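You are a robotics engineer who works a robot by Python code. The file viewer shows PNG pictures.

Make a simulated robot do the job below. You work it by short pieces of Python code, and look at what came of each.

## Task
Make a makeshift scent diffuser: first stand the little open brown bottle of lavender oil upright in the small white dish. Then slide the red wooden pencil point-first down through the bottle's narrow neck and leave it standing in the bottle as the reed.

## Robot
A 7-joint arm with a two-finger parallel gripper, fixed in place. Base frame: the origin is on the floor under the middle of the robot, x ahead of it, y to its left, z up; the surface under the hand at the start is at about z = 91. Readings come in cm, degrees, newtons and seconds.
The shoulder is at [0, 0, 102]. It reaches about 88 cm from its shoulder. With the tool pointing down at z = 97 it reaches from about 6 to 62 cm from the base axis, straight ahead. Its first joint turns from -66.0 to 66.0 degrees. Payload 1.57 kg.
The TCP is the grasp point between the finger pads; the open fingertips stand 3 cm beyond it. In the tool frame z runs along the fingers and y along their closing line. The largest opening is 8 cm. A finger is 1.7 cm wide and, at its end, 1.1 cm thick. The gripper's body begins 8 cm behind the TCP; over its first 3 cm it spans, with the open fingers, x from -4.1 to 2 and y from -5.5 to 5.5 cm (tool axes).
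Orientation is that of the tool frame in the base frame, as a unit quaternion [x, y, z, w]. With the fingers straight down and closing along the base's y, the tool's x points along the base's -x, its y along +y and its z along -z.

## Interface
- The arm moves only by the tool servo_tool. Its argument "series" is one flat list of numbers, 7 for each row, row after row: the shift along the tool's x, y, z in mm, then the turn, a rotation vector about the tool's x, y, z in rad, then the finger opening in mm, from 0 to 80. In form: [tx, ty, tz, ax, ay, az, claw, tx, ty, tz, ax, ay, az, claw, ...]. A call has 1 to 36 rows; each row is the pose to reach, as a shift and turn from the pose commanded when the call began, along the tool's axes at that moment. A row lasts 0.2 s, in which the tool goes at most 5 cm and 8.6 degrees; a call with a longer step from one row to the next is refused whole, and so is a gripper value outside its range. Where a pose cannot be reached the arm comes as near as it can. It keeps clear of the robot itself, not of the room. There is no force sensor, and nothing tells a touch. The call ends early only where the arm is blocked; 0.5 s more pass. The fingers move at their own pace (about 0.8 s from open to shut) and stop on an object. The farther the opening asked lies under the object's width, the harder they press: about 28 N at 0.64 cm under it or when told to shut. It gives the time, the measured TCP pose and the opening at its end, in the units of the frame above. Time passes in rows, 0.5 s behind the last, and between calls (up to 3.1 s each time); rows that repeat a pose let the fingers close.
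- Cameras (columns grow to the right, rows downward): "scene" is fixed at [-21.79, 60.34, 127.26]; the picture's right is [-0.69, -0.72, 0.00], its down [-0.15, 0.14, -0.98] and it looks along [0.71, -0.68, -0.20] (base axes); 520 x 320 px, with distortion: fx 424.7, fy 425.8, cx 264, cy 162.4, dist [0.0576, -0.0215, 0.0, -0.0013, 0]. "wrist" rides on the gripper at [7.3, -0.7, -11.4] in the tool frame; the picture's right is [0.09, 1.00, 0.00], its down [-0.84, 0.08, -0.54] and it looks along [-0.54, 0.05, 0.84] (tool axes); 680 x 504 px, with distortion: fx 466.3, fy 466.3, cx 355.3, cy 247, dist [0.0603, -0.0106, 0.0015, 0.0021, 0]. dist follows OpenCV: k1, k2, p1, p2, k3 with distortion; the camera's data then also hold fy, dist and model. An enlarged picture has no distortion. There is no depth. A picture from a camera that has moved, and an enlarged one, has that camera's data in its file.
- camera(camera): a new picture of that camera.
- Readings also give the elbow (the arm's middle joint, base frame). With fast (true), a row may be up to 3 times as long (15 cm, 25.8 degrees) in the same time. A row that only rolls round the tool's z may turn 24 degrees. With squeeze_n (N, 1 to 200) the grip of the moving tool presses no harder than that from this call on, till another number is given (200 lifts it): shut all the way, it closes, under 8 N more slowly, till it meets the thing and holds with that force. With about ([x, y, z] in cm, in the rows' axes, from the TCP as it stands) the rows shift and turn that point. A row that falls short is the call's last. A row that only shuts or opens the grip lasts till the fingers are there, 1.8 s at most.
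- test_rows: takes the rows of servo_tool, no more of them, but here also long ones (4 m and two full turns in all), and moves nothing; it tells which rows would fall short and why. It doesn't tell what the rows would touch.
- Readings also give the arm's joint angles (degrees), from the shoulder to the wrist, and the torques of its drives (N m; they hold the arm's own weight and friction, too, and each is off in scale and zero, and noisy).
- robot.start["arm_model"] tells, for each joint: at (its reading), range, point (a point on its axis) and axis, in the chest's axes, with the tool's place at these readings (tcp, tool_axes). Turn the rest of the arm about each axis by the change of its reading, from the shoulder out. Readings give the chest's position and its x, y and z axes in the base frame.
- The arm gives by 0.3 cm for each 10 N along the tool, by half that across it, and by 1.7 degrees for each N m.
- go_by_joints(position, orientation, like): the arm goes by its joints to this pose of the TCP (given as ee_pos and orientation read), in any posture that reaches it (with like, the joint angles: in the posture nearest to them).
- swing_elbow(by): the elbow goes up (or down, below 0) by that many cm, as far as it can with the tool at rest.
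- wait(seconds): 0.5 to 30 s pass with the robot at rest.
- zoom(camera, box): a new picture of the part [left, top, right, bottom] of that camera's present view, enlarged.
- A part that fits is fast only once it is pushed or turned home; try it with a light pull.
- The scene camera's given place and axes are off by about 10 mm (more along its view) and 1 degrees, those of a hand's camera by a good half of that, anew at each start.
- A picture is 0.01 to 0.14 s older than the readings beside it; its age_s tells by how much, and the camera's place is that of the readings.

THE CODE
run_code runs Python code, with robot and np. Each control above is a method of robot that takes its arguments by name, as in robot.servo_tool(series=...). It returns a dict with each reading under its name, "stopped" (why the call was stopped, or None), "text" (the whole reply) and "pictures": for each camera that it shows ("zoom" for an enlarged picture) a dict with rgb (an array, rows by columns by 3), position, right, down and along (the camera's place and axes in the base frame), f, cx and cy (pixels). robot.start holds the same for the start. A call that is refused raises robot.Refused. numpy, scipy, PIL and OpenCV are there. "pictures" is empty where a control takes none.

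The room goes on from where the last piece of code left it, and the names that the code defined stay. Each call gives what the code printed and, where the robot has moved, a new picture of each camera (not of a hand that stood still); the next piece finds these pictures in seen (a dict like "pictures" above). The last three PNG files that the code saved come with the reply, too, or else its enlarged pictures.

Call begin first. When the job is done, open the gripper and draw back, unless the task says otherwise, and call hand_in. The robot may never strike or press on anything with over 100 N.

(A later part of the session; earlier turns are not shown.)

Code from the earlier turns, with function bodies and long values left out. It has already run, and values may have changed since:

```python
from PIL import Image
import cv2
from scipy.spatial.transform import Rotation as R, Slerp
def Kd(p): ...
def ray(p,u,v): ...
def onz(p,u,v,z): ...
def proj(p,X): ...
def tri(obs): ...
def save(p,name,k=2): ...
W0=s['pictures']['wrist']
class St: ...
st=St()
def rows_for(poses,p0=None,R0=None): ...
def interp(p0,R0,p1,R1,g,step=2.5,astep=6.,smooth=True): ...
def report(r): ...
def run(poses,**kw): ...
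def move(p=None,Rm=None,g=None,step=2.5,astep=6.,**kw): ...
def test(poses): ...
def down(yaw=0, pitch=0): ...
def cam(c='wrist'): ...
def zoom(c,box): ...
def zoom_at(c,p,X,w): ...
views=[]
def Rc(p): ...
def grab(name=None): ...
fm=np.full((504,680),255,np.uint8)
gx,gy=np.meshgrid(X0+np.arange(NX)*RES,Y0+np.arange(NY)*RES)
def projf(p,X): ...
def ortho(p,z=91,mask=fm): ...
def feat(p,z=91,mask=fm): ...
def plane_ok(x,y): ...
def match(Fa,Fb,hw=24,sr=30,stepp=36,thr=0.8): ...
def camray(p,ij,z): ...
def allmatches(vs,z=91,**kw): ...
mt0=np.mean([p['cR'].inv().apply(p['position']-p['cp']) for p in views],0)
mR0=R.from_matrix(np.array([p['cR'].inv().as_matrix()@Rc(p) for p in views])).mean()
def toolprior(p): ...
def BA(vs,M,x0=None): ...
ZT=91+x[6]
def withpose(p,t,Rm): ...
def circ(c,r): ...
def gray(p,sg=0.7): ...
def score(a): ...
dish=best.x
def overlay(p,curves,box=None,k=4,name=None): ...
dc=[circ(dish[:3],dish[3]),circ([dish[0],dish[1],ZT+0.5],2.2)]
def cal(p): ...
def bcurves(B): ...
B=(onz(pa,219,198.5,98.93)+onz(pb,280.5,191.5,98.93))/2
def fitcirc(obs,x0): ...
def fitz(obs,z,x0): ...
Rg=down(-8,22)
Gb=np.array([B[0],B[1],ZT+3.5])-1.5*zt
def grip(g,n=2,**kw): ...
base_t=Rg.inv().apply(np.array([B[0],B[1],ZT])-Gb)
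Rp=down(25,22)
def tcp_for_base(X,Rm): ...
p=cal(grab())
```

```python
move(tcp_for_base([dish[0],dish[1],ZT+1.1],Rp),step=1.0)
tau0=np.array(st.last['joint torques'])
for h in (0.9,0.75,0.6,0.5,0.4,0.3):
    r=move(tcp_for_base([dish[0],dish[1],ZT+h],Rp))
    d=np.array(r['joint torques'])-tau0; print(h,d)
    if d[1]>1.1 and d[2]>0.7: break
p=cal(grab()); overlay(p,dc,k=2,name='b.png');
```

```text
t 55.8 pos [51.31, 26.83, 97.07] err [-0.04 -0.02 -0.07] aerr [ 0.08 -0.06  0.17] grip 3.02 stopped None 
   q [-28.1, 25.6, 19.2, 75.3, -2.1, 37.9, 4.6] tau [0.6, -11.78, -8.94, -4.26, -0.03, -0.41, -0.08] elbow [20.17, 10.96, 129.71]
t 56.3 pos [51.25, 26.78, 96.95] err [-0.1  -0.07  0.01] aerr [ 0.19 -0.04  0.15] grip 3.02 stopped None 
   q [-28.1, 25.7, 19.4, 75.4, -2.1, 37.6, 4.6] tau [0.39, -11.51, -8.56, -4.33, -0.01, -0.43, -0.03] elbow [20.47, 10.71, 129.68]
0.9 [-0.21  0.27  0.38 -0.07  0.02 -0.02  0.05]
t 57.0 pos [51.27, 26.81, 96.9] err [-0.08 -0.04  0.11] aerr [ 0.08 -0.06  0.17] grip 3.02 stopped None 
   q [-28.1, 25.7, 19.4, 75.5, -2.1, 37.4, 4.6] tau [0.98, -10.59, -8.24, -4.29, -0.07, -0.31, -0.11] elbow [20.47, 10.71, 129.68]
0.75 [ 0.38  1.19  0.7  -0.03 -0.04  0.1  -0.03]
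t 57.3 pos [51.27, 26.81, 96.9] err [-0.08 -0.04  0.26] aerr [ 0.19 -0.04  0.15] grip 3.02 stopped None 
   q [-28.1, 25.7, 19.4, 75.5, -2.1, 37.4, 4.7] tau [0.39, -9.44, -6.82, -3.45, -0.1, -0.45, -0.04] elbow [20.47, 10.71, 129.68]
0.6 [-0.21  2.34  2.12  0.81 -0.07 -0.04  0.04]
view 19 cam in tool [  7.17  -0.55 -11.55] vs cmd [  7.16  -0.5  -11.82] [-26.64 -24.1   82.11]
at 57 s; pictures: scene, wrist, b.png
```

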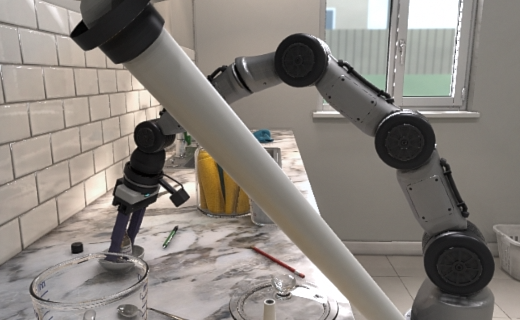

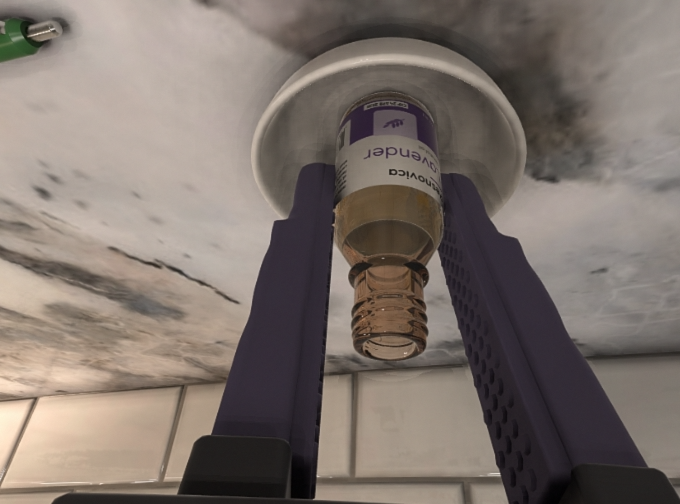

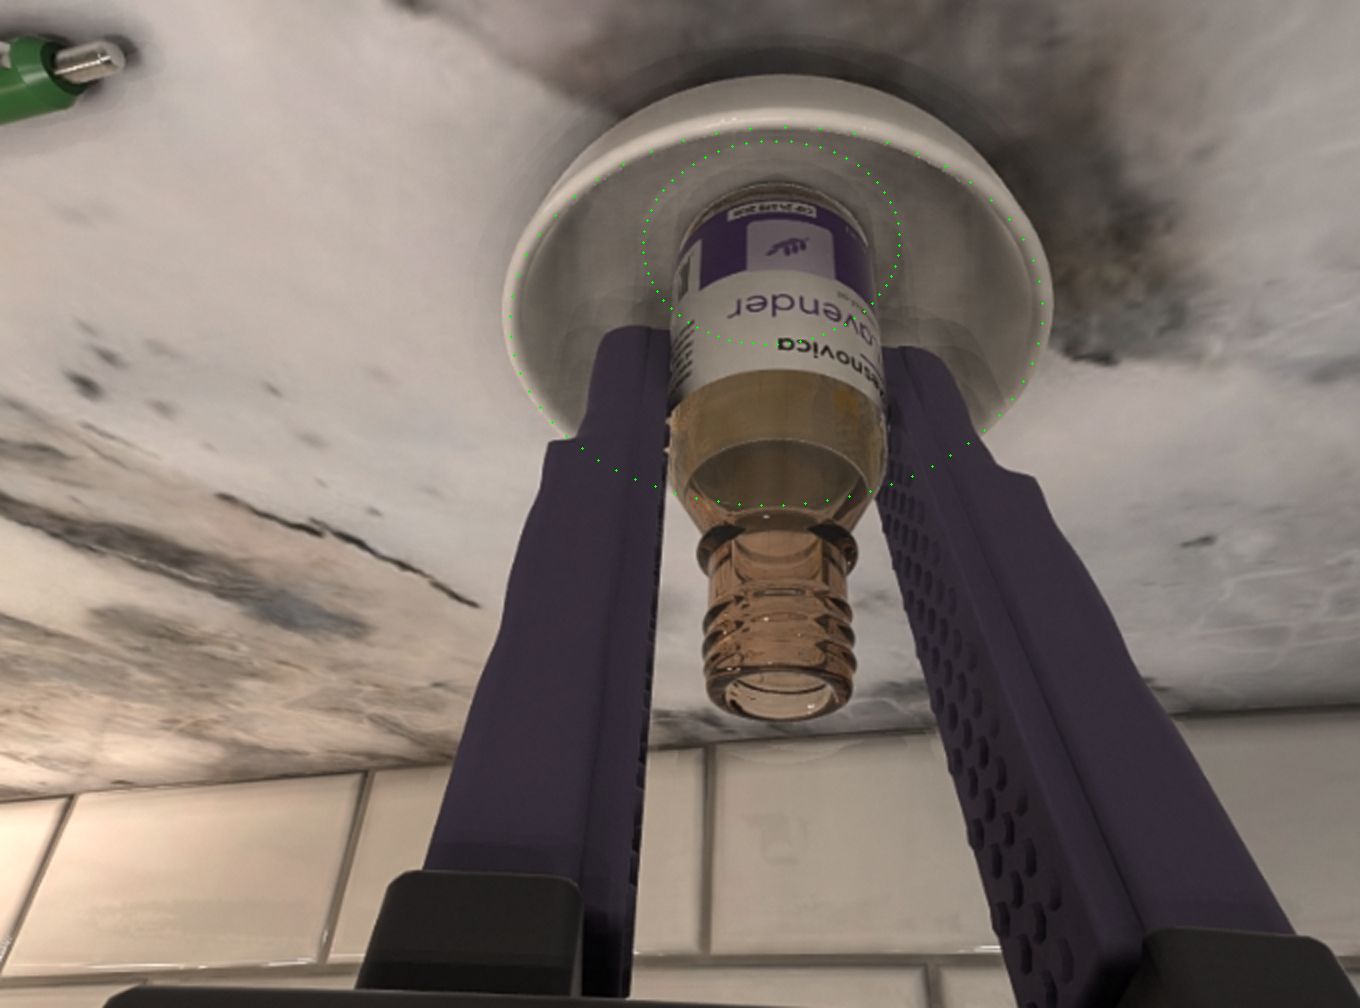

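```python
move(tcp_for_base([dish[0],dish[1],ZT+0.8],Rp))
grip(36,2); grip(43,2)
p=cal(grab()); save(p,'a.png')
zt=Rp.apply([0,0,1]); P0=st.p.copy()
move(P0-3*zt,step=0.8)
move(P0-11*zt+[0,0,1],g=70,step=1.5)
pd1=cal(grab()); 
def bcurves2(B,z0): return [circ([B[0],B[1],z0+7.78],0.6),circ([B[0],B[1],z0+7.78],0.9),circ([B[0],B[1],z0],1.6),circ([B[0],B[1],z0+4.3],1.62)]
overlay(pd1,dc[:1]+bcurves2(dish,ZT+0.85),k=2,name='b.png');
save(zoom('scene',[75,215,165,271]),'c.png',2)
```

```text
t 57.7 pos [51.28, 26.81, 96.9] err [-0.07 -0.04  0.06] aerr [ 0.19 -0.04  0.15] grip 3.02 stopped None 
   q [-28.1, 25.7, 19.4, 75.5, -2.1, 37.5, 4.7] tau [0.28, -11.22, -8.13, -4.09, -0.14, -0.1, -0.01] elbow [20.47, 10.71, 129.68]
t 58.5 pos [51.27, 26.8, 96.88] err [-0.08 -0.05  0.04] aerr [0.15 0.07 0.04] grip 3.55 stopped None 
   q [-28.1, 25.7, 19.4, 75.5, -2.1, 37.5, 4.7] tau [0.44, -11.55, -8.74, -4.23, -0.06, -0.36, -0.06] elbow [20.47, 10.71, 129.68]
t 59.3 pos [51.27, 26.81, 96.89] err [-0.08 -0.04  0.05] aerr [0.15 0.07 0.04] grip 4.23 stopped None 
   q [-28.1, 25.7, 19.4, 75.5, -2.1, 37.5, 4.7] tau [0.44, -11.52, -8.57, -4.21, -0.02, -0.36, -0.07] elbow [20.47, 10.71, 129.68]
view 20 cam in tool [  7.18  -0.52 -11.55] vs cmd [  7.23  -0.49 -11.65] [-26.63 -24.24  82.18]
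t 60.9 pos [50.17, 26.24, 99.73] err [-0.16 -0.14  0.11] aerr [ 0.08 -0.19  0.03] grip 4.23 stopped None 
   q [-28.2, 22.5, 18.4, 76.7, -2.0, 40.4, 4.5] tau [0.33, -10.78, -8.46, -4.3, -0.05, -0.26, 0.0] elbow [18.64, 9.98, 131.08]
t 63.1 pos [47.61, 25.15, 108.01] err [-0.01  0.04 -0.03] aerr [0.04 0.05 0.06] grip 6.96 stopped None 
   q [-28.4, 16.0, 14.2, 76.9, -1.8, 51.0, 4.4] tau [0.1, -10.02, -7.85, -4.15, -0.11, -0.29, -0.03] elbow [14.56, 7.98, 134.42]
view 21 cam in tool [  7.36  -0.57 -11.6 ] vs cmd [  7.35  -0.52 -11.58] [-26.58 -24.31  82.19]
at 63 s; pictures: scene, wrist, a.png, b.png, c.png
```

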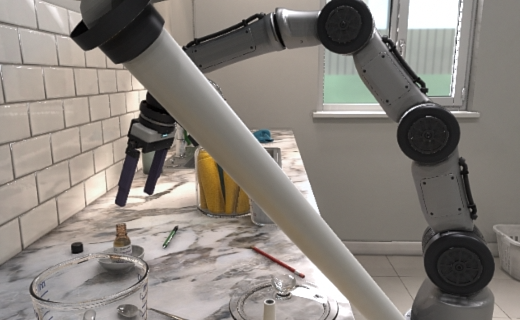

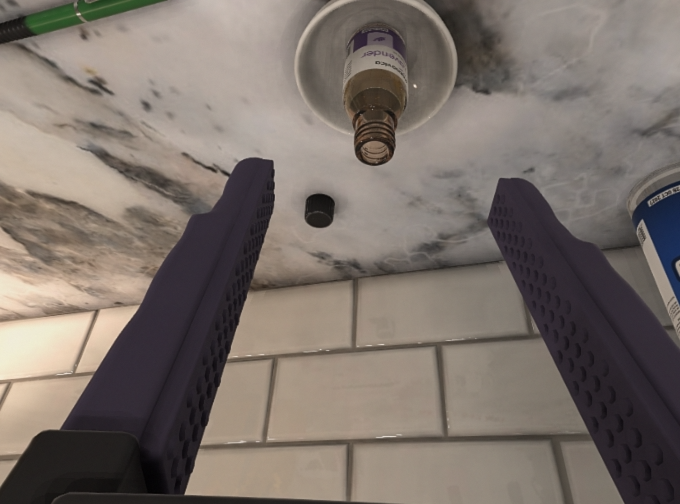

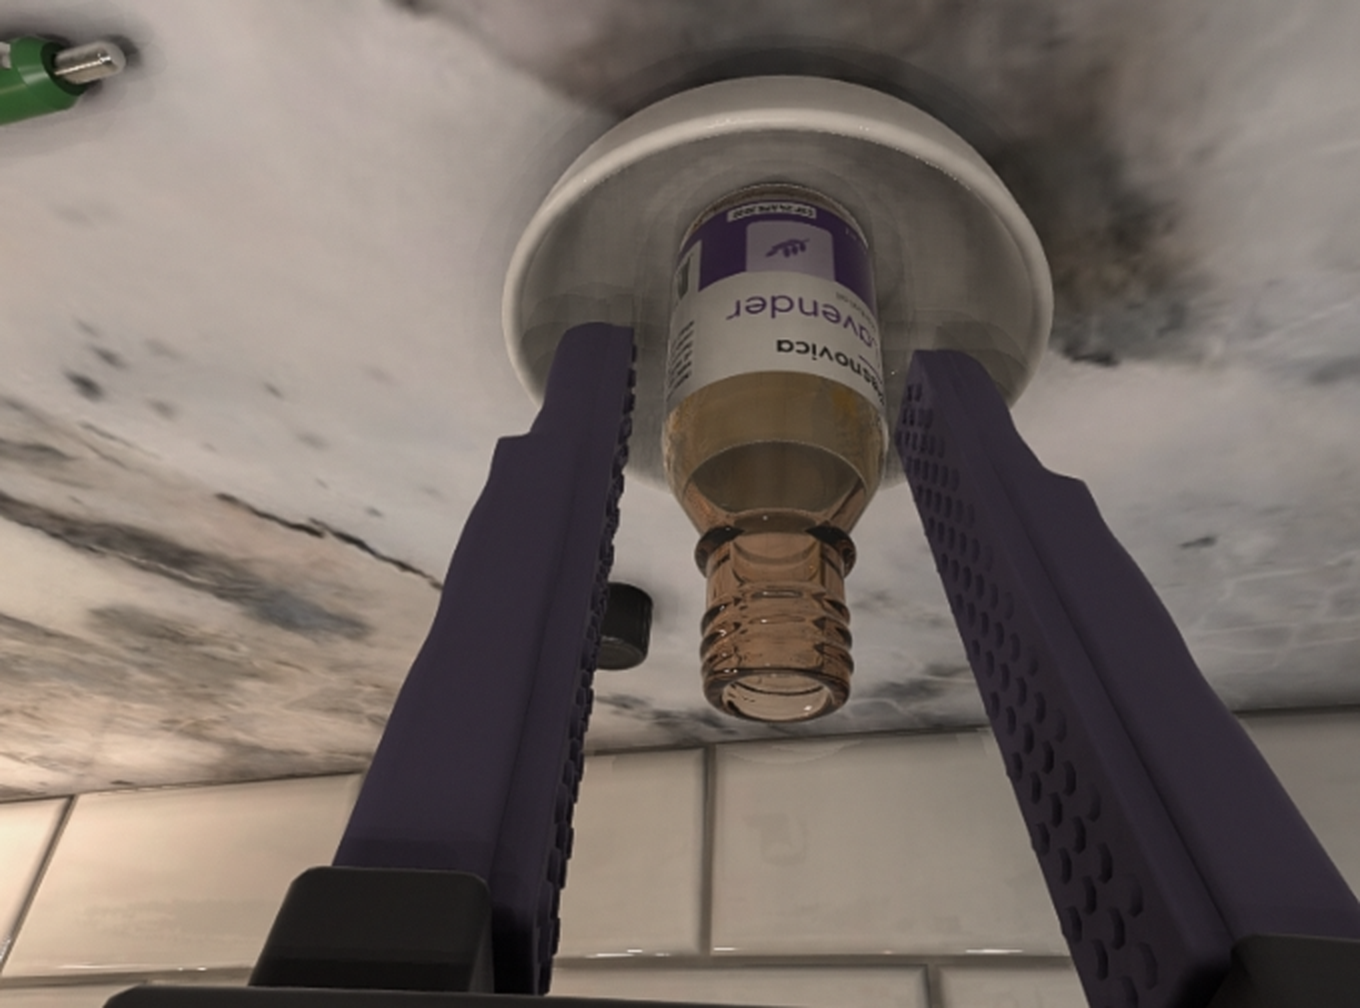

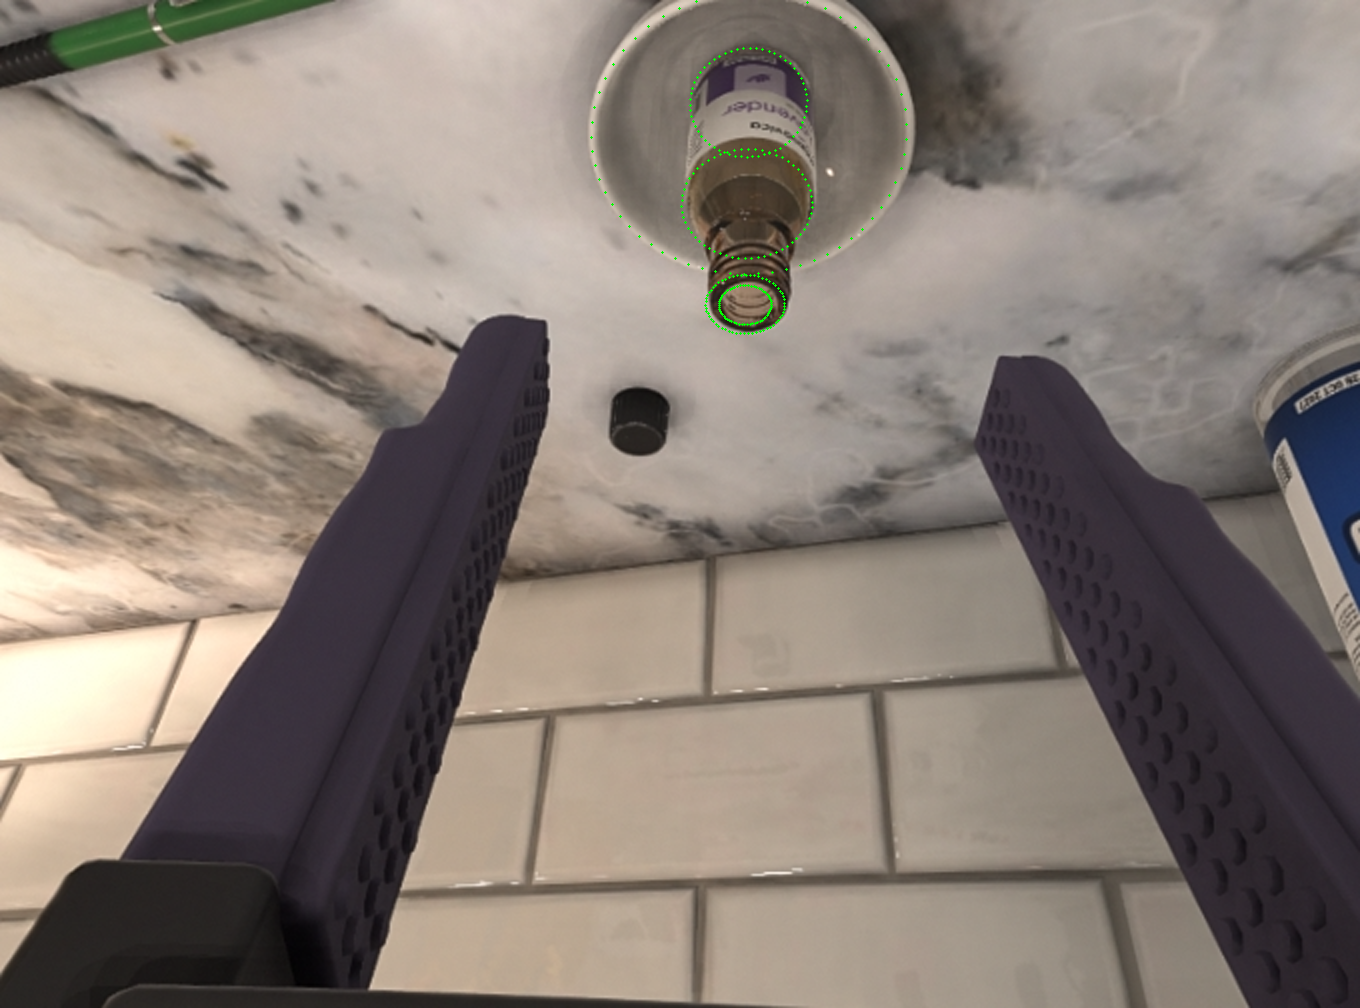

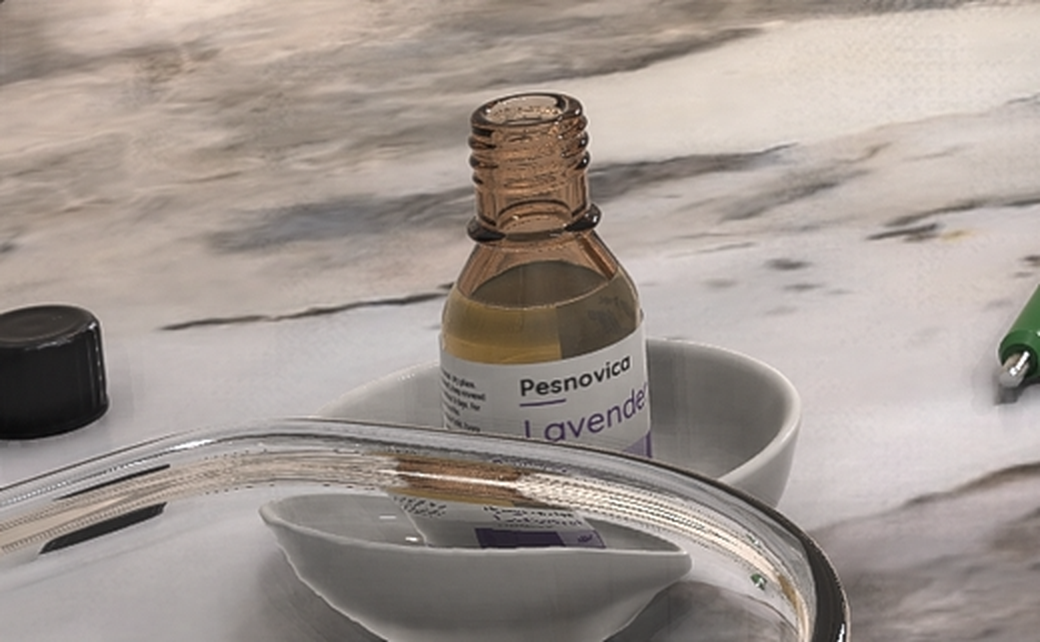

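```python
Mo=np.array([dish[0],dish[1],ZT+0.85+7.78])
def zoomcal(pc,X,w):
    # enlarged wrist picture with the calibrated pose of pc
    z=zoom_at('wrist',pc,X,w)
    q=withpose(z,pc['position'],Rc(pc)); return q
zs=[zoomcal(pd1,Mo,114)]
move([49.5,22.5,110],down(70,5),g=80)
pd2=cal(grab()); zs.append(zoomcal(pd2,Mo,114))
move([46,28,109],down(-20,12))
pd3=cal(grab()); zs.append(zoomcal(pd3,Mo,114))
print({k:v for k,v in zs[0].items() if k!='rgb'})
ims=[overlay(z,[circ(Mo,0.6),circ(Mo,0.9)],k=1) for z in zs]
Image.fromarray(np.hstack([i[:,90:590] for i in ims])).save('a.png')
```

```text
t 65.6 pos [49.43, 22.45, 110.06] err [-0.07 -0.05  0.06] aerr [ 0.15 -0.21 -0.12] grip 7.95 stopped None 
   q [-22.9, 33.4, 4.3, 54.4, 3.7, 84.3, -47.5] tau [0.69, -12.27, -8.03, -4.16, 0.1, -0.1, -0.02] elbow [21.78, 9.26, 130.33]
view 22 cam in tool [  7.32  -0.48 -11.37] vs cmd [  7.43  -0.42 -11.41] [-26.49 -24.17  82.22]
t 70.1 pos [45.88, 27.92, 109.13] err [-0.12 -0.08  0.13] aerr [ 0.32 -0.07  0.01] grip 7.95 stopped None 
   q [-35.5, 27.9, 8.3, 61.2, -10.4, 76.2, 57.4] tau [0.38, -10.83, -7.93, -4.66, -0.23, -0.02, -0.04] elbow [17.5, 12.66, 131.57]
view 23 cam in tool [  7.4   -0.62 -11.47] vs cmd [  7.47  -0.67 -11.61] [-26.58 -24.12  82.2 ]
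{'position': array([ 38.97,  19.48, 115.62]), 'right': array([-0.49,  0.87, -0.03]), 'down': array([0.49, 0.31, 0.82]), 'along': array([ 0.72,  0.39, -0.58]), 'f': 2786.7, 'cx': 240.8, 'cy': 816.1, 'age_s': 0.025}
at 70 s; pictures: scene, wrist, a.png
```

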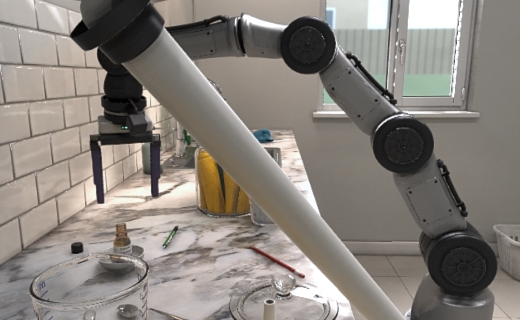

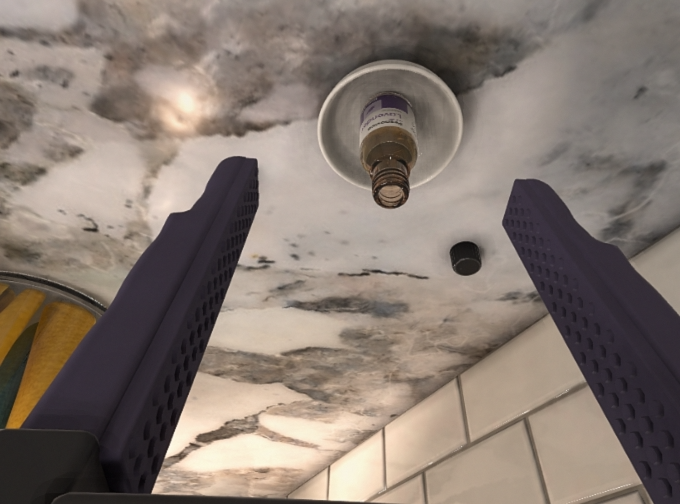

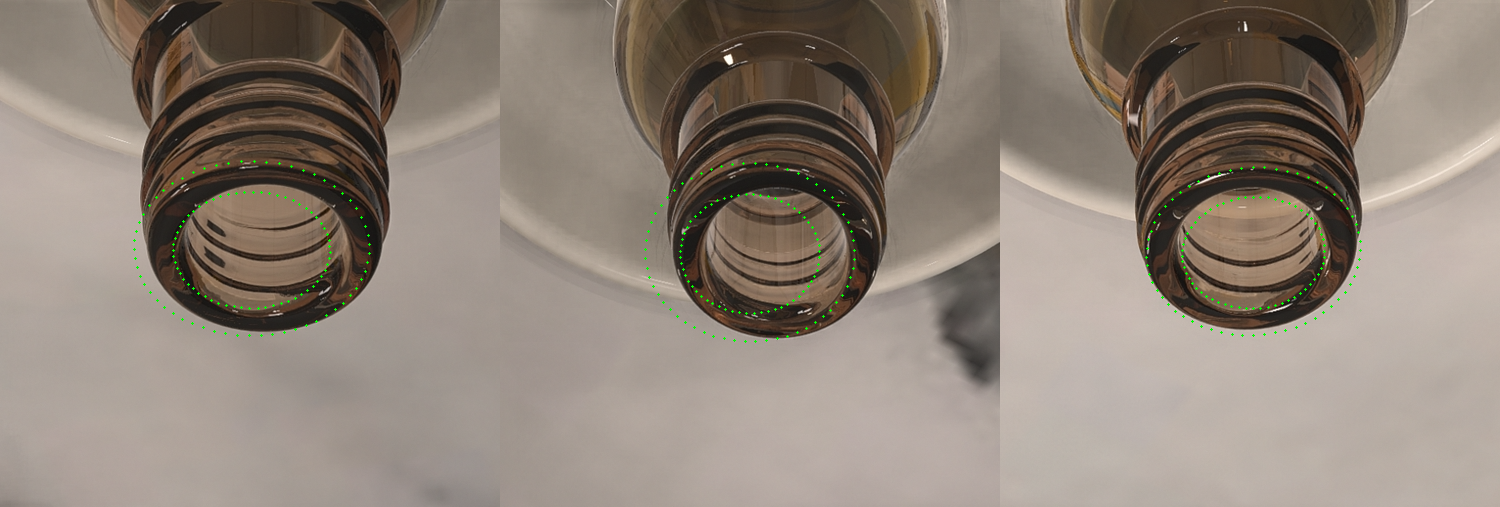

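```python
mo_px=[(355,248),(366,250),(340,247)]
print(tri([(z,*uv) for z,uv in zip(zs,mo_px)]))
fm70=fm.copy(); cv2.fillPoly(fm70,[np.array([[250,150],[282,150],[282,215],[190,504],[100,504]]),np.array([[480,222],[492,170],[540,170],[680,504],[590,504]])],0)
idx=[0,1,2,3,4,5,6,7,8,9,10,13,14,15,21,22,23]
vs=[]
for k in idx:
    q=cal(views[k]); 
    if k in(14,15,21): q['mask']=fm70
    vs.append(q)
PM=plane_ok(gx,gy)&(np.hypot(gx-55,gy-3)>4.5)
M2,F2=allmatches(vs,ZT,sr=14,stepp=40,thr=0.85)
x2,P2=BA([views[k] for k in idx],M2)
V2={k:withpose(views[k],*pp) for k,pp in zip(idx,P2)}
zs2=[withpose(z,V2[k]['position'],Rc(V2[k])) for z,k in zip(zs,(21,22,23))]
print(tri([(z,*uv) for z,uv in zip(zs2,mo_px)]))
print('tip',tri([(V2[0],421.5,146.5),(V2[1],256.5,79.5),(V2[7],313.5,350)]))
print('end',tri([(V2[7],272.5,116.5),(V2[9],449,160.5)]))
```

```text
(array([51.63, 27.09, 99.92]), array([0.02, 0.06, 0.04]))
mount dt [-0.72 -0.86  0.75] +- [0.03 0.03 0.09] drot [-0.14 -0.13  0.43] +- [0.03 0.06 0.07] z 91.10422941334795 +- 0.10033280087547407 med res 0.004146681009332068
[[-0.03  0.02 -0.03 -0.    0.01 -0.02]
 [ 0.   -0.01 -0.01 -0.04  0.01 -0.  ]
 [ 0.03  0.01  0.04  0.1  -0.   -0.  ]
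 [-0.03 -0.02  0.03 -0.04 -0.08  0.01]
 [-0.06  0.   -0.02  0.07  0.08 -0.07]
 [-0.02  0.    0.08 -0.02  0.06 -0.07]
 [-0.01  0.   -0.01 -0.02 -0.06 -0.06]
 [ 0.04  0.   -0.03 -0.01  0.12  0.09]
 [-0.01  0.01 -0.02 -0.03  0.    0.02]
 [-0.03  0.03 -0.01  0.01 -0.01  0.1 ]
 [ 0.02  0.06 -0.03 -0.   -0.12 -0.05]
 [ 0.01 -0.01 -0.01  0.03  0.09  0.02]
 [ 0.04  0.02 -0.01 -0.09  0.01 -0.04]
 [ 0.   -0.    0.03 -0.09 -0.02 -0.01]
 [-0.02 -0.04 -0.01  0.08 -0.07  0.05]
 [ 0.04 -0.04  0.06 -0.01 -0.01  0.16]
 [ 0.01 -0.04 -0.03  0.05 -0.01 -0.13]]
(array([51.67, 27.07, 99.85]), array([0.01, 0.02, 0.01]))
tip (array([41.33,  3.27, 91.81]), array([0.06, 0.05, 0.03]))
end (array([24.35,  5.44, 91.61]), array([0.01, 0.01]))
at 70 s; pictures: none, as the robot has not moved
```

```python
mt=mt0+x2[:3]; mR=mR0*R.from_rotvec(x2[3:6]); ZT=91+x2[6]
TC=withpose(W0,mt,mR.as_matrix())
Mo=np.array([51.67,27.07,99.85])
tipw=np.array([41.55,3.24,ZT+0.37]); endw=np.array([24.35,5.44,ZT+0.37])
u=(tipw-endw)/np.linalg.norm(tipw-endw); az=np.degrees(np.arctan2(u[1],u[0])); print(az)
TILT=20
Rpen=down(az+180,-TILT); print(Rpen.as_matrix())
L=11.5
ztp=Rpen.apply([0,0,1])
Gp=tipw-L*u+np.array([0,0,0.05])-3.0*ztp   # fingertip centre just over the pencil's axis
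print(Gp)
Rins=down(62,90-TILT); print(Rins.apply(Rpen.inv().apply(u)))
tip_t=Rpen.inv().apply(tipw-Gp); print(tip_t)
def tcp_tip(X,Rm): return np.array(X)-Rm.apply(tip_t)
test([([36,14,113],down(60,0)),([33,8,112],down(140,0)),(Gp-10*ztp,Rpen),(Gp,Rpen),(Gp+[0,0,18],Rpen),([36,14,117],down(100,0)),([38,16,118],down(62,0)),([42,18,118],down(62,35)),(tcp_tip(Mo+[0,0,3],Rins),Rins),(tcp_tip(Mo-[0,0,7.3],Rins),Rins)])
```

```text
-7.2889523236101335
[[ 0.93 -0.13  0.34]
 [-0.12 -0.99 -0.04]
 [ 0.34  0.   -0.94]]
[29.13  4.83 94.34]
[ 0. -0. -1.]
[10.79 -0.    6.98]
would fall short: row 3, 4, 5, 6 (row 3: joint 7 at its end (1 is at the shoulder); short by 1.1 cm and 34.0 degrees; another posture of the arm reaches the last pose)
at 70 s; pictures: scene, wrist
```

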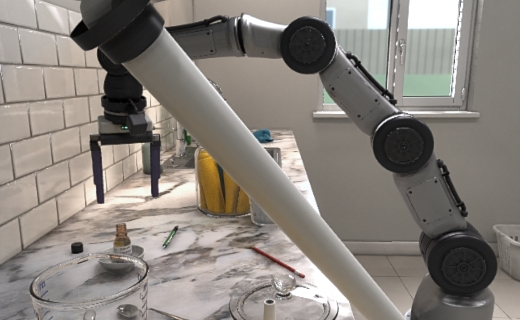

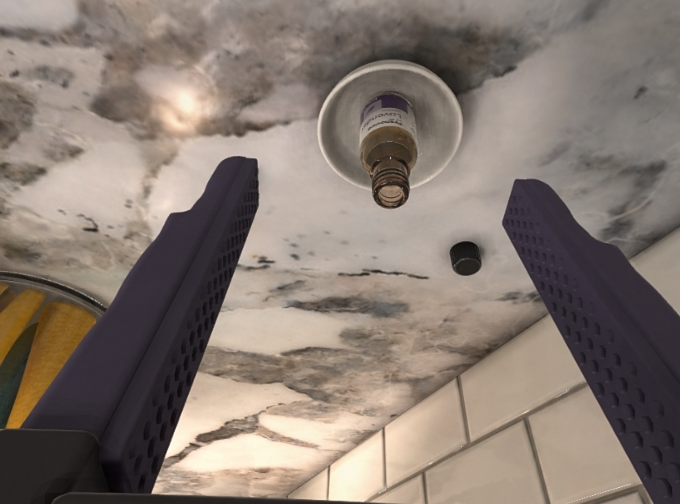

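```python
move([38,16,113],down(30,0),astep=7)
move([34,10,112],down(100,0),astep=8,g=40)
test([([33,8,112],down(140,0)),(Gp-10*ztp,Rpen),(Gp,Rpen),(Gp+[0,0,18],Rpen),([36,14,117],down(100,0)),([38,16,118],down(62,0)),([42,18,118],down(62,35)),(tcp_tip(Mo+[0,0,3],Rins),Rins),(tcp_tip(Mo-[0,0,7.3],Rins),Rins)])
```

```text
t 72.6 pos [37.81, 16.06, 113.13] err [-0.19  0.06  0.13] aerr [-0.08 -0.14 -0.02] grip 7.95 stopped None 
   q [-22.8, 9.3, 10.4, 78.9, 0.1, 81.3, -7.2] tau [0.26, -7.36, -6.98, -4.35, -0.11, 0.11, -0.03] elbow [11.17, 4.33, 136.66]
t 75.4 pos [33.83, 9.93, 112.04] err [-0.17 -0.07  0.04] aerr [-0.09  0.07  0.18] grip 3.96 stopped None 
   q [-16.5, -1.1, 13.6, 90.5, -0.1, 77.1, -83.5] tau [0.01, -6.44, -5.96, -4.08, -0.08, -0.04, 0.0] elbow [6.24, 1.89, 137.7]
every row is in reach
at 75 s; pictures: scene, wrist
```

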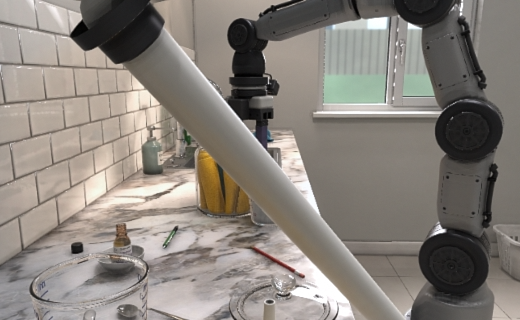

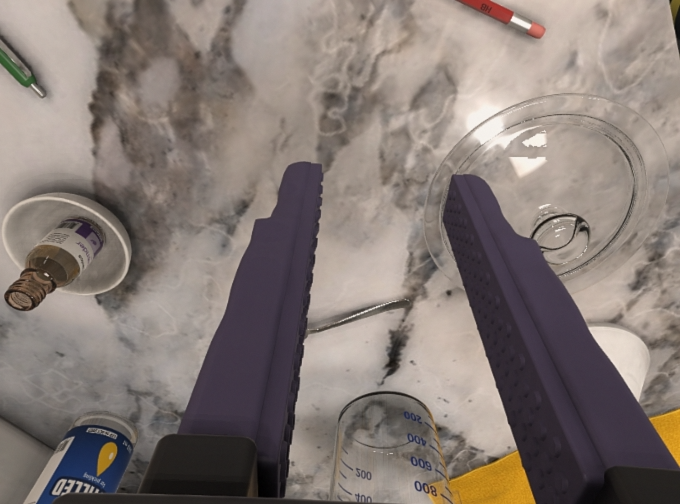

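```python
move([32,7,108],down(150,0),astep=8)
move(Gp+[0,0,7],Rpen,g=30)
def pcurves(tipw,endw):
    t=np.linspace(0,1,60)[:,None]; n=np.cross([0,0,1],u)
    return [tipw+(endw-tipw)*t+0.38*n,tipw+(endw-tipw)*t-0.38*n]
pp1=cal(grab()); overlay(pp1,pcurves(tipw,endw),k=2,name='a.png')
save(zoom('scene',[235,215,335,290]),'c.png',2)
```

```text
t 77.5 pos [31.93, 6.9, 108.06] err [-0.07 -0.1   0.06] aerr [-0.   -0.   -0.09] grip 3.96 stopped None 
   q [-12.3, -6.2, 17.9, 99.3, -0.1, 69.2, -137.9] tau [0.43, -4.95, -6.48, -4.39, -0.05, 0.08, -0.01] elbow [4.44, 1.19, 137.97]
t 79.4 pos [29.01, 4.76, 101.39] err [-0.12 -0.07  0.05] aerr [ 0.1  -0.16  0.06] grip 2.97 stopped None 
   q [-14.8, -20.8, 24.2, 123.9, -12.9, 34.7, -148.4] tau [0.73, -2.32, -5.19, -4.36, -0.03, -0.22, -0.12] elbow [-2.55, -0.75, 137.3]
view 24 cam in tool [  7.23  -0.69 -11.6 ] vs cmd [  7.18  -0.57 -11.67] [-26.42 -24.06  82.15]
at 79 s; pictures: scene, wrist, a.png, c.png
```

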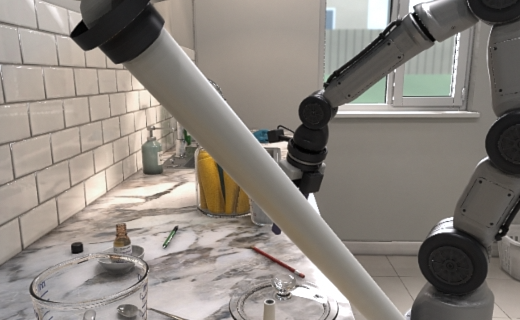

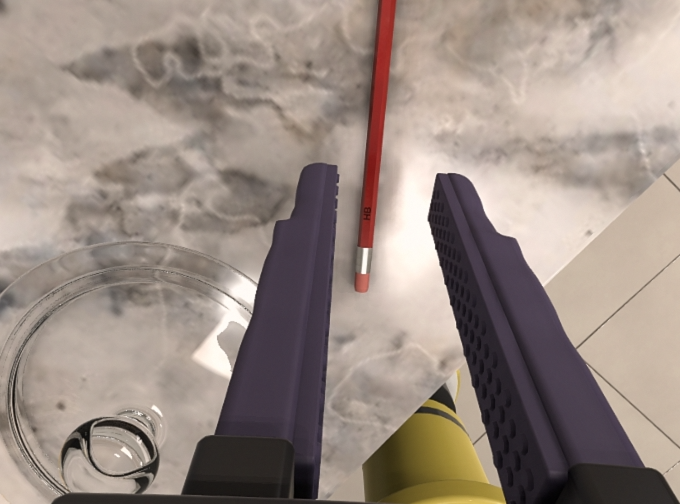

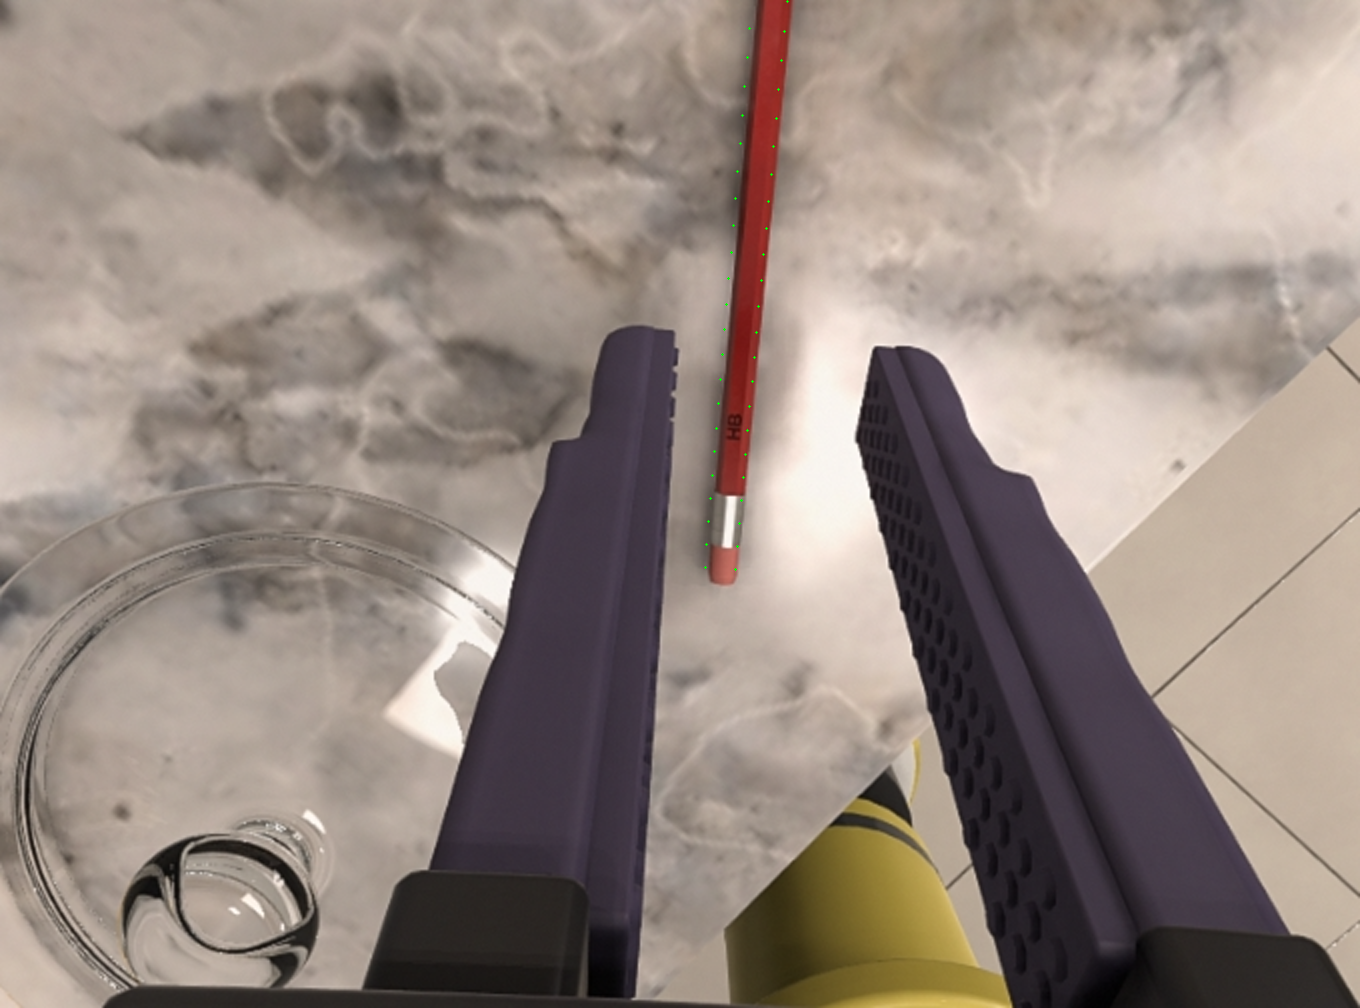

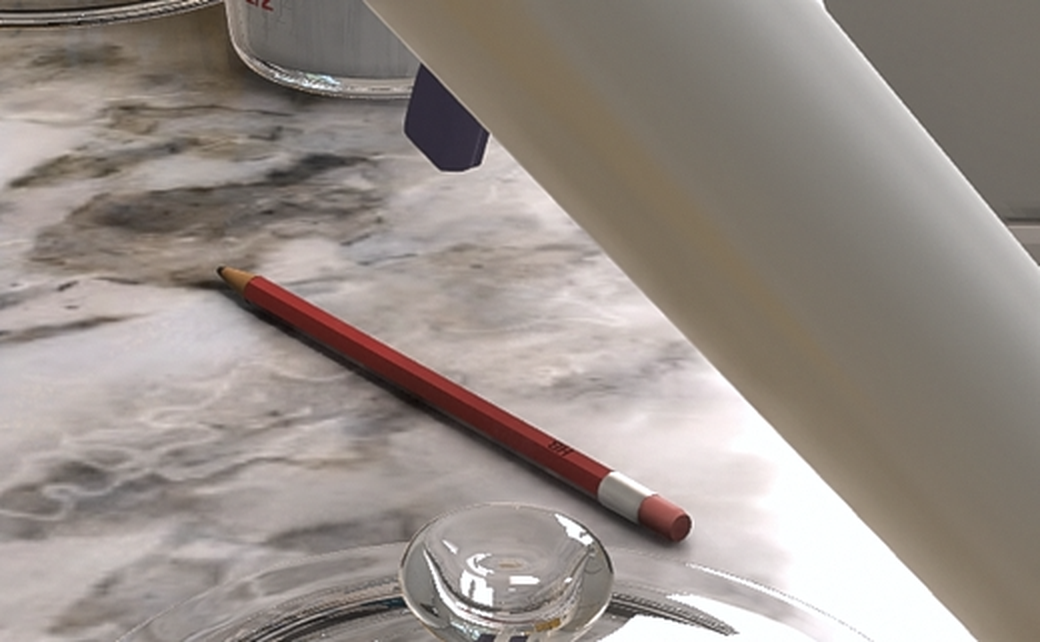

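```python
Gp=Gp+Rpen.apply([0,0.05,0])+[0.05,0.04,0]
move(Gp+[0,0,1.2],step=1.0,g=24)
pp2=cal(grab()); overlay(pp2,pcurves(tipw,endw),k=2,name='a.png')
save(zoom('scene',[235,215,335,290]),'c.png',2)
```

```text
t 81.3 pos [29.05, 4.78, 95.54] err [-0.12 -0.04 -0.  ] aerr [ 0.12 -0.16 -0.05] grip 2.33 stopped None 
   q [-14.7, -18.1, 32.1, 126.0, -19.2, 22.5, -141.3] tau [0.36, -3.49, -5.85, -3.38, -0.09, -0.3, -0.03] elbow [1.69, 0.53, 136.97]
view 25 cam in tool [  7.22  -0.61 -11.73] vs cmd [  7.15  -0.54 -11.75] [-26.58 -24.16  82.26]
at 81 s; pictures: scene, wrist, a.png, c.png
```

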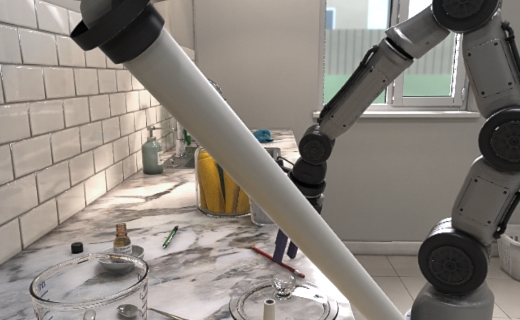

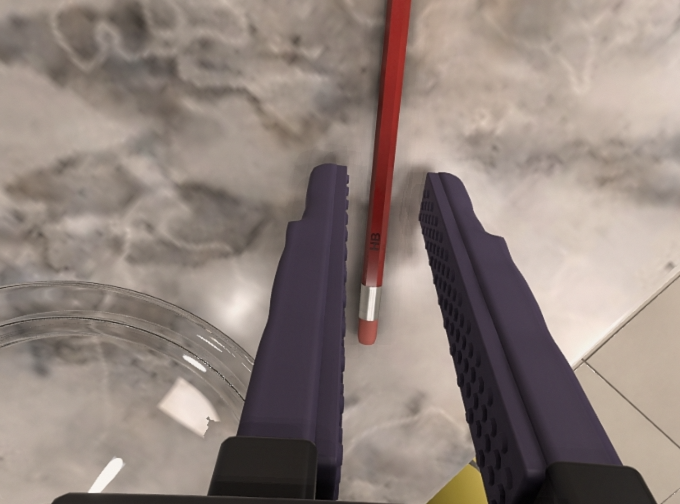

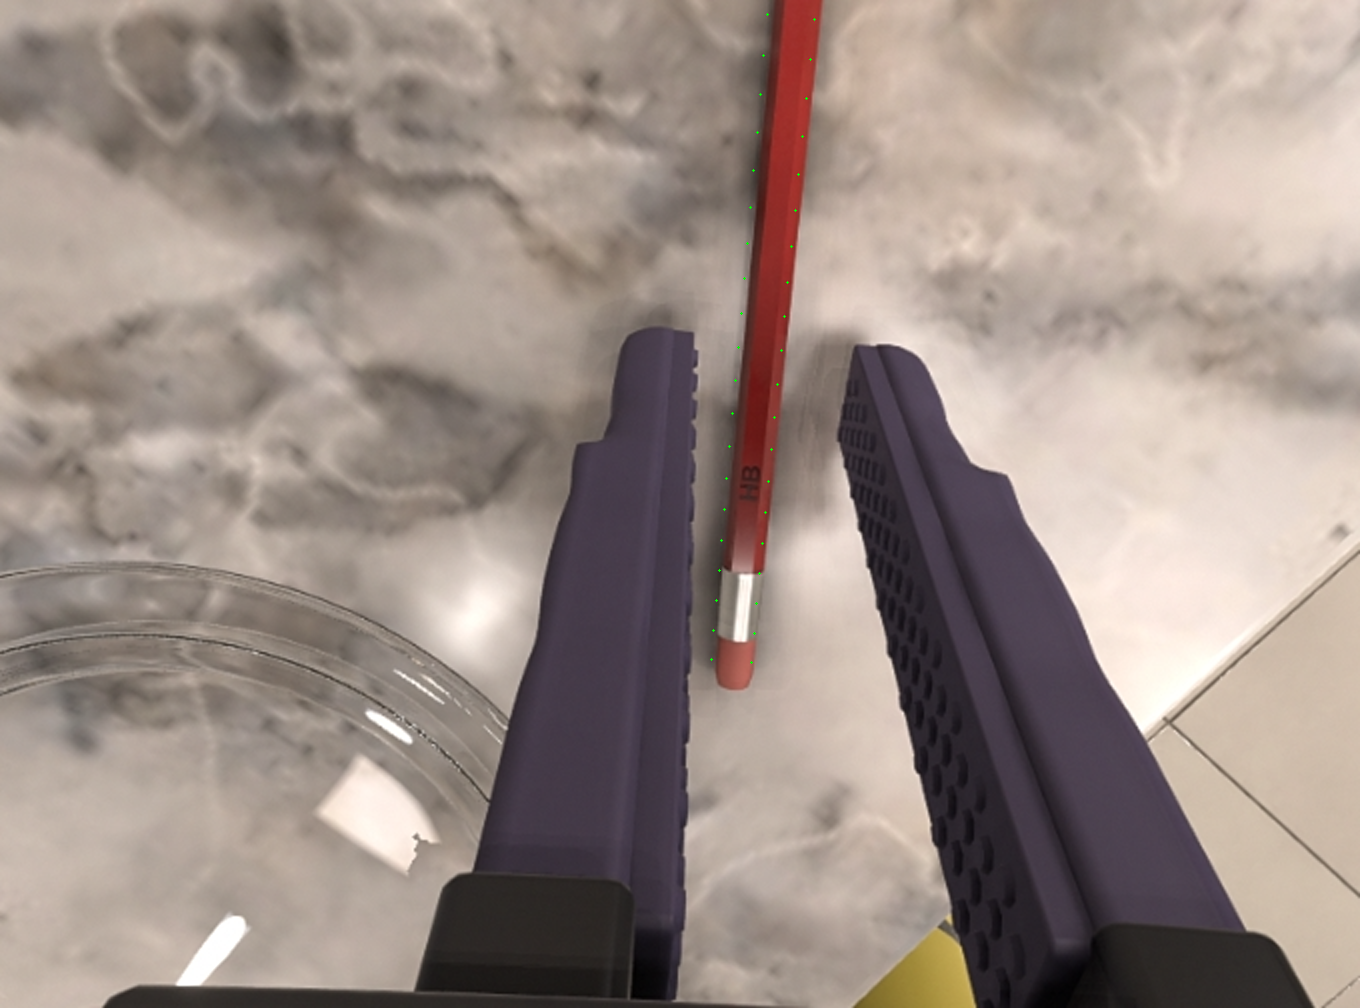

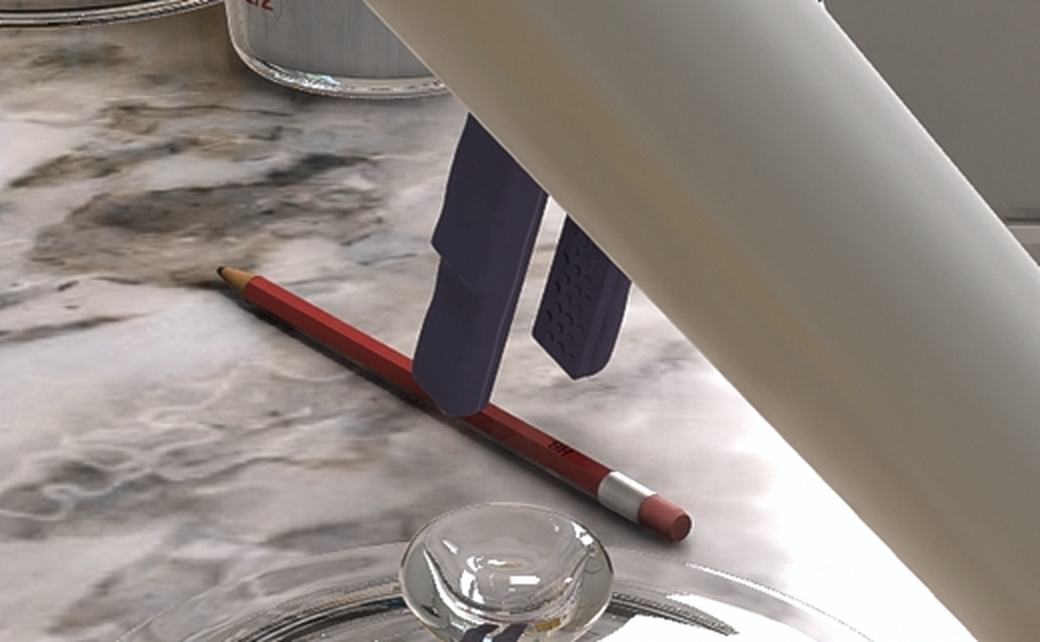

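```python
Gp=Gp+Rpen.apply([0,0.05,0])
move(Gp+[0,0,0.5],step=0.5)
tau0=np.array(st.last['joint torques'])
for h in (0.3,0.15,0.0,-0.15,-0.3,-0.45):
    r=move(Gp+[0,0,h])
    d=np.array(r['joint torques'])-tau0; print('   h',h,d)
    if r['ee_pos'][2]-st.p[2]>0.15 and d[1:4].sum()>1.5: break
zc=r['ee_pos'][2]; print('contact z',zc)
```

```text
t 82.2 pos [29.13, 4.69, 94.9] err [-0.03 -0.08  0.06] aerr [ 0.11 -0.05  0.06] grip 2.33 stopped None 
   q [-14.6, -17.9, 33.3, 126.1, -20.4, 21.0, -140.0] tau [-0.13, -3.32, -5.29, -3.51, -0.16, -0.26, 0.01] elbow [1.75, 0.44, 136.6]
t 82.6 pos [29.1, 4.69, 94.68] err [-0.06 -0.08  0.04] aerr [ 0.12 -0.16 -0.05] grip 2.33 stopped None 
   q [-14.6, -17.8, 33.7, 126.1, -20.9, 20.6, -139.6] tau [0.36, -3.56, -5.62, -3.44, -0.14, -0.31, -0.01] elbow [2.11, 0.54, 136.72]
   h 0.3 [ 0.49 -0.24 -0.33  0.07  0.02 -0.05 -0.02]
t 83.1 pos [29.0, 4.69, 94.56] err [-0.16 -0.08  0.07] aerr [ 0.12 -0.16 -0.05] grip 2.33 stopped None 
   q [-14.6, -17.8, 33.9, 126.1, -21.1, 20.4, -139.4] tau [0.55, -3.41, -5.66, -3.48, -0.16, -0.34, -0.03] elbow [2.3, 0.64, 136.75]
   h 0.15 [ 0.68 -0.09 -0.37  0.03  0.   -0.08 -0.04]
t 83.7 pos [29.08, 4.66, 94.51] err [-0.08 -0.11  0.17] aerr [ 0.13 -0.04 -0.05] grip 2.33 stopped None 
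   q [-14.6, -17.7, 34.2, 126.0, -21.4, 20.1, -139.0] tau [0.38, -3.15, -5.34, -3.44, -0.15, -0.37, 0.03] elbow [2.34, 0.5, 136.74]
   h 0.0 [ 0.51  0.17 -0.05  0.07  0.01 -0.11  0.02]
t 84.2 pos [29.13, 4.64, 94.34] err [-0.03 -0.13  0.15] aerr [ 0.11 -0.05  0.06] grip 2.33 stopped None 
   q [-14.6, -17.6, 34.5, 126.0, -21.8, 19.8, -138.6] tau [0.58, -3.42, -5.32, -3.52, -0.18, -0.35, 0.01] elbow [2.31, 0.54, 136.59]
   h -0.15 [ 0.71 -0.1  -0.03 -0.01 -0.02 -0.09  0.  ]
t 84.7 pos [29.1, 4.77, 94.15] err [-0.06 -0.    0.11] aerr [ 0.11 -0.05  0.06] grip 2.33 stopped None 
   q [-14.6, -17.6, 34.8, 125.9, -22.1, 19.5, -138.3] tau [0.1, -3.62, -5.59, -3.07, -0.04, -0.17, -0.03] elbow [2.59, 0.72, 136.55]
   h -0.3 [ 0.23 -0.3  -0.3   0.44  0.12  0.09 -0.04]
t 85.1 pos [29.1, 4.78, 94.15] err [-0.06  0.01  0.26] aerr [ 0.11 -0.05  0.06] grip 2.39 stopped None 
   q [-14.7, -17.6, 34.9, 125.9, -22.3, 19.5, -138.0] tau [-0.01, -2.6, -3.75, -2.84, -0.08, -0.3, 0.01] elbow [2.59, 0.72, 136.55]
   h -0.45 [ 0.12  0.72  1.54  0.67  0.08 -0.04  0.  ]
contact z 94.15
at 85 s; pictures: scene, wrist
```

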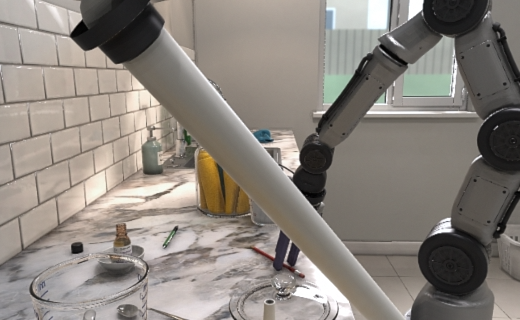

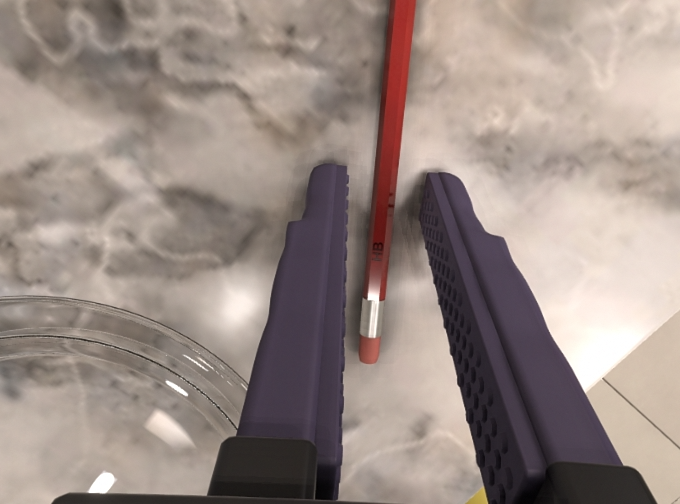

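```python
move([Gp[0],Gp[1],94.14])
pp3=cal(grab())
grip(13,1)
grip(0,4,squeeze_n=18)
pp4=cal(grab('a.png'))
save(zoom('scene',[235,215,335,290]),'c.png',2)
```

```text
t 85.7 pos [29.14, 4.77, 94.26] err [-0.02 -0.    0.12] aerr [ 0.13 -0.04 -0.05] grip 2.36 stopped None 
   q [-14.7, -17.6, 34.6, 125.9, -21.9, 19.7, -138.4] tau [0.9, -3.27, -5.76, -3.18, 0.01, -0.24, -0.09] elbow [2.59, 0.72, 136.55]
view 26 cam in tool [  7.23  -0.73 -11.49] vs cmd [  7.26  -0.71 -11.61] [-26.61 -24.19  82.3 ]
t 86.5 pos [29.14, 4.76, 94.26] err [-0.02 -0.01  0.12] aerr [ 0.13 -0.04 -0.05] grip 1.27 stopped None 
   q [-14.6, -17.6, 34.6, 126.0, -21.9, 19.7, -138.5] tau [0.56, -3.6, -5.69, -3.32, -0.09, -0.25, -0.04] elbow [2.59, 0.72, 136.55]
t 87.9 pos [29.14, 4.76, 94.26] err [-0.02 -0.01  0.12] aerr [ 0.11 -0.05  0.06] grip 0.64 stopped None 
   q [-14.6, -17.6, 34.6, 126.0, -21.9, 19.7, -138.5] tau [0.56, -3.61, -5.55, -3.17, -0.09, -0.25, -0.05] elbow [2.59, 0.72, 136.55]
view 27 cam in tool [  7.23  -0.74 -11.49] vs cmd [  7.26  -0.7  -11.61] [-26.59 -24.18  82.2 ]
at 88 s; pictures: scene, wrist, a.png, c.png
```

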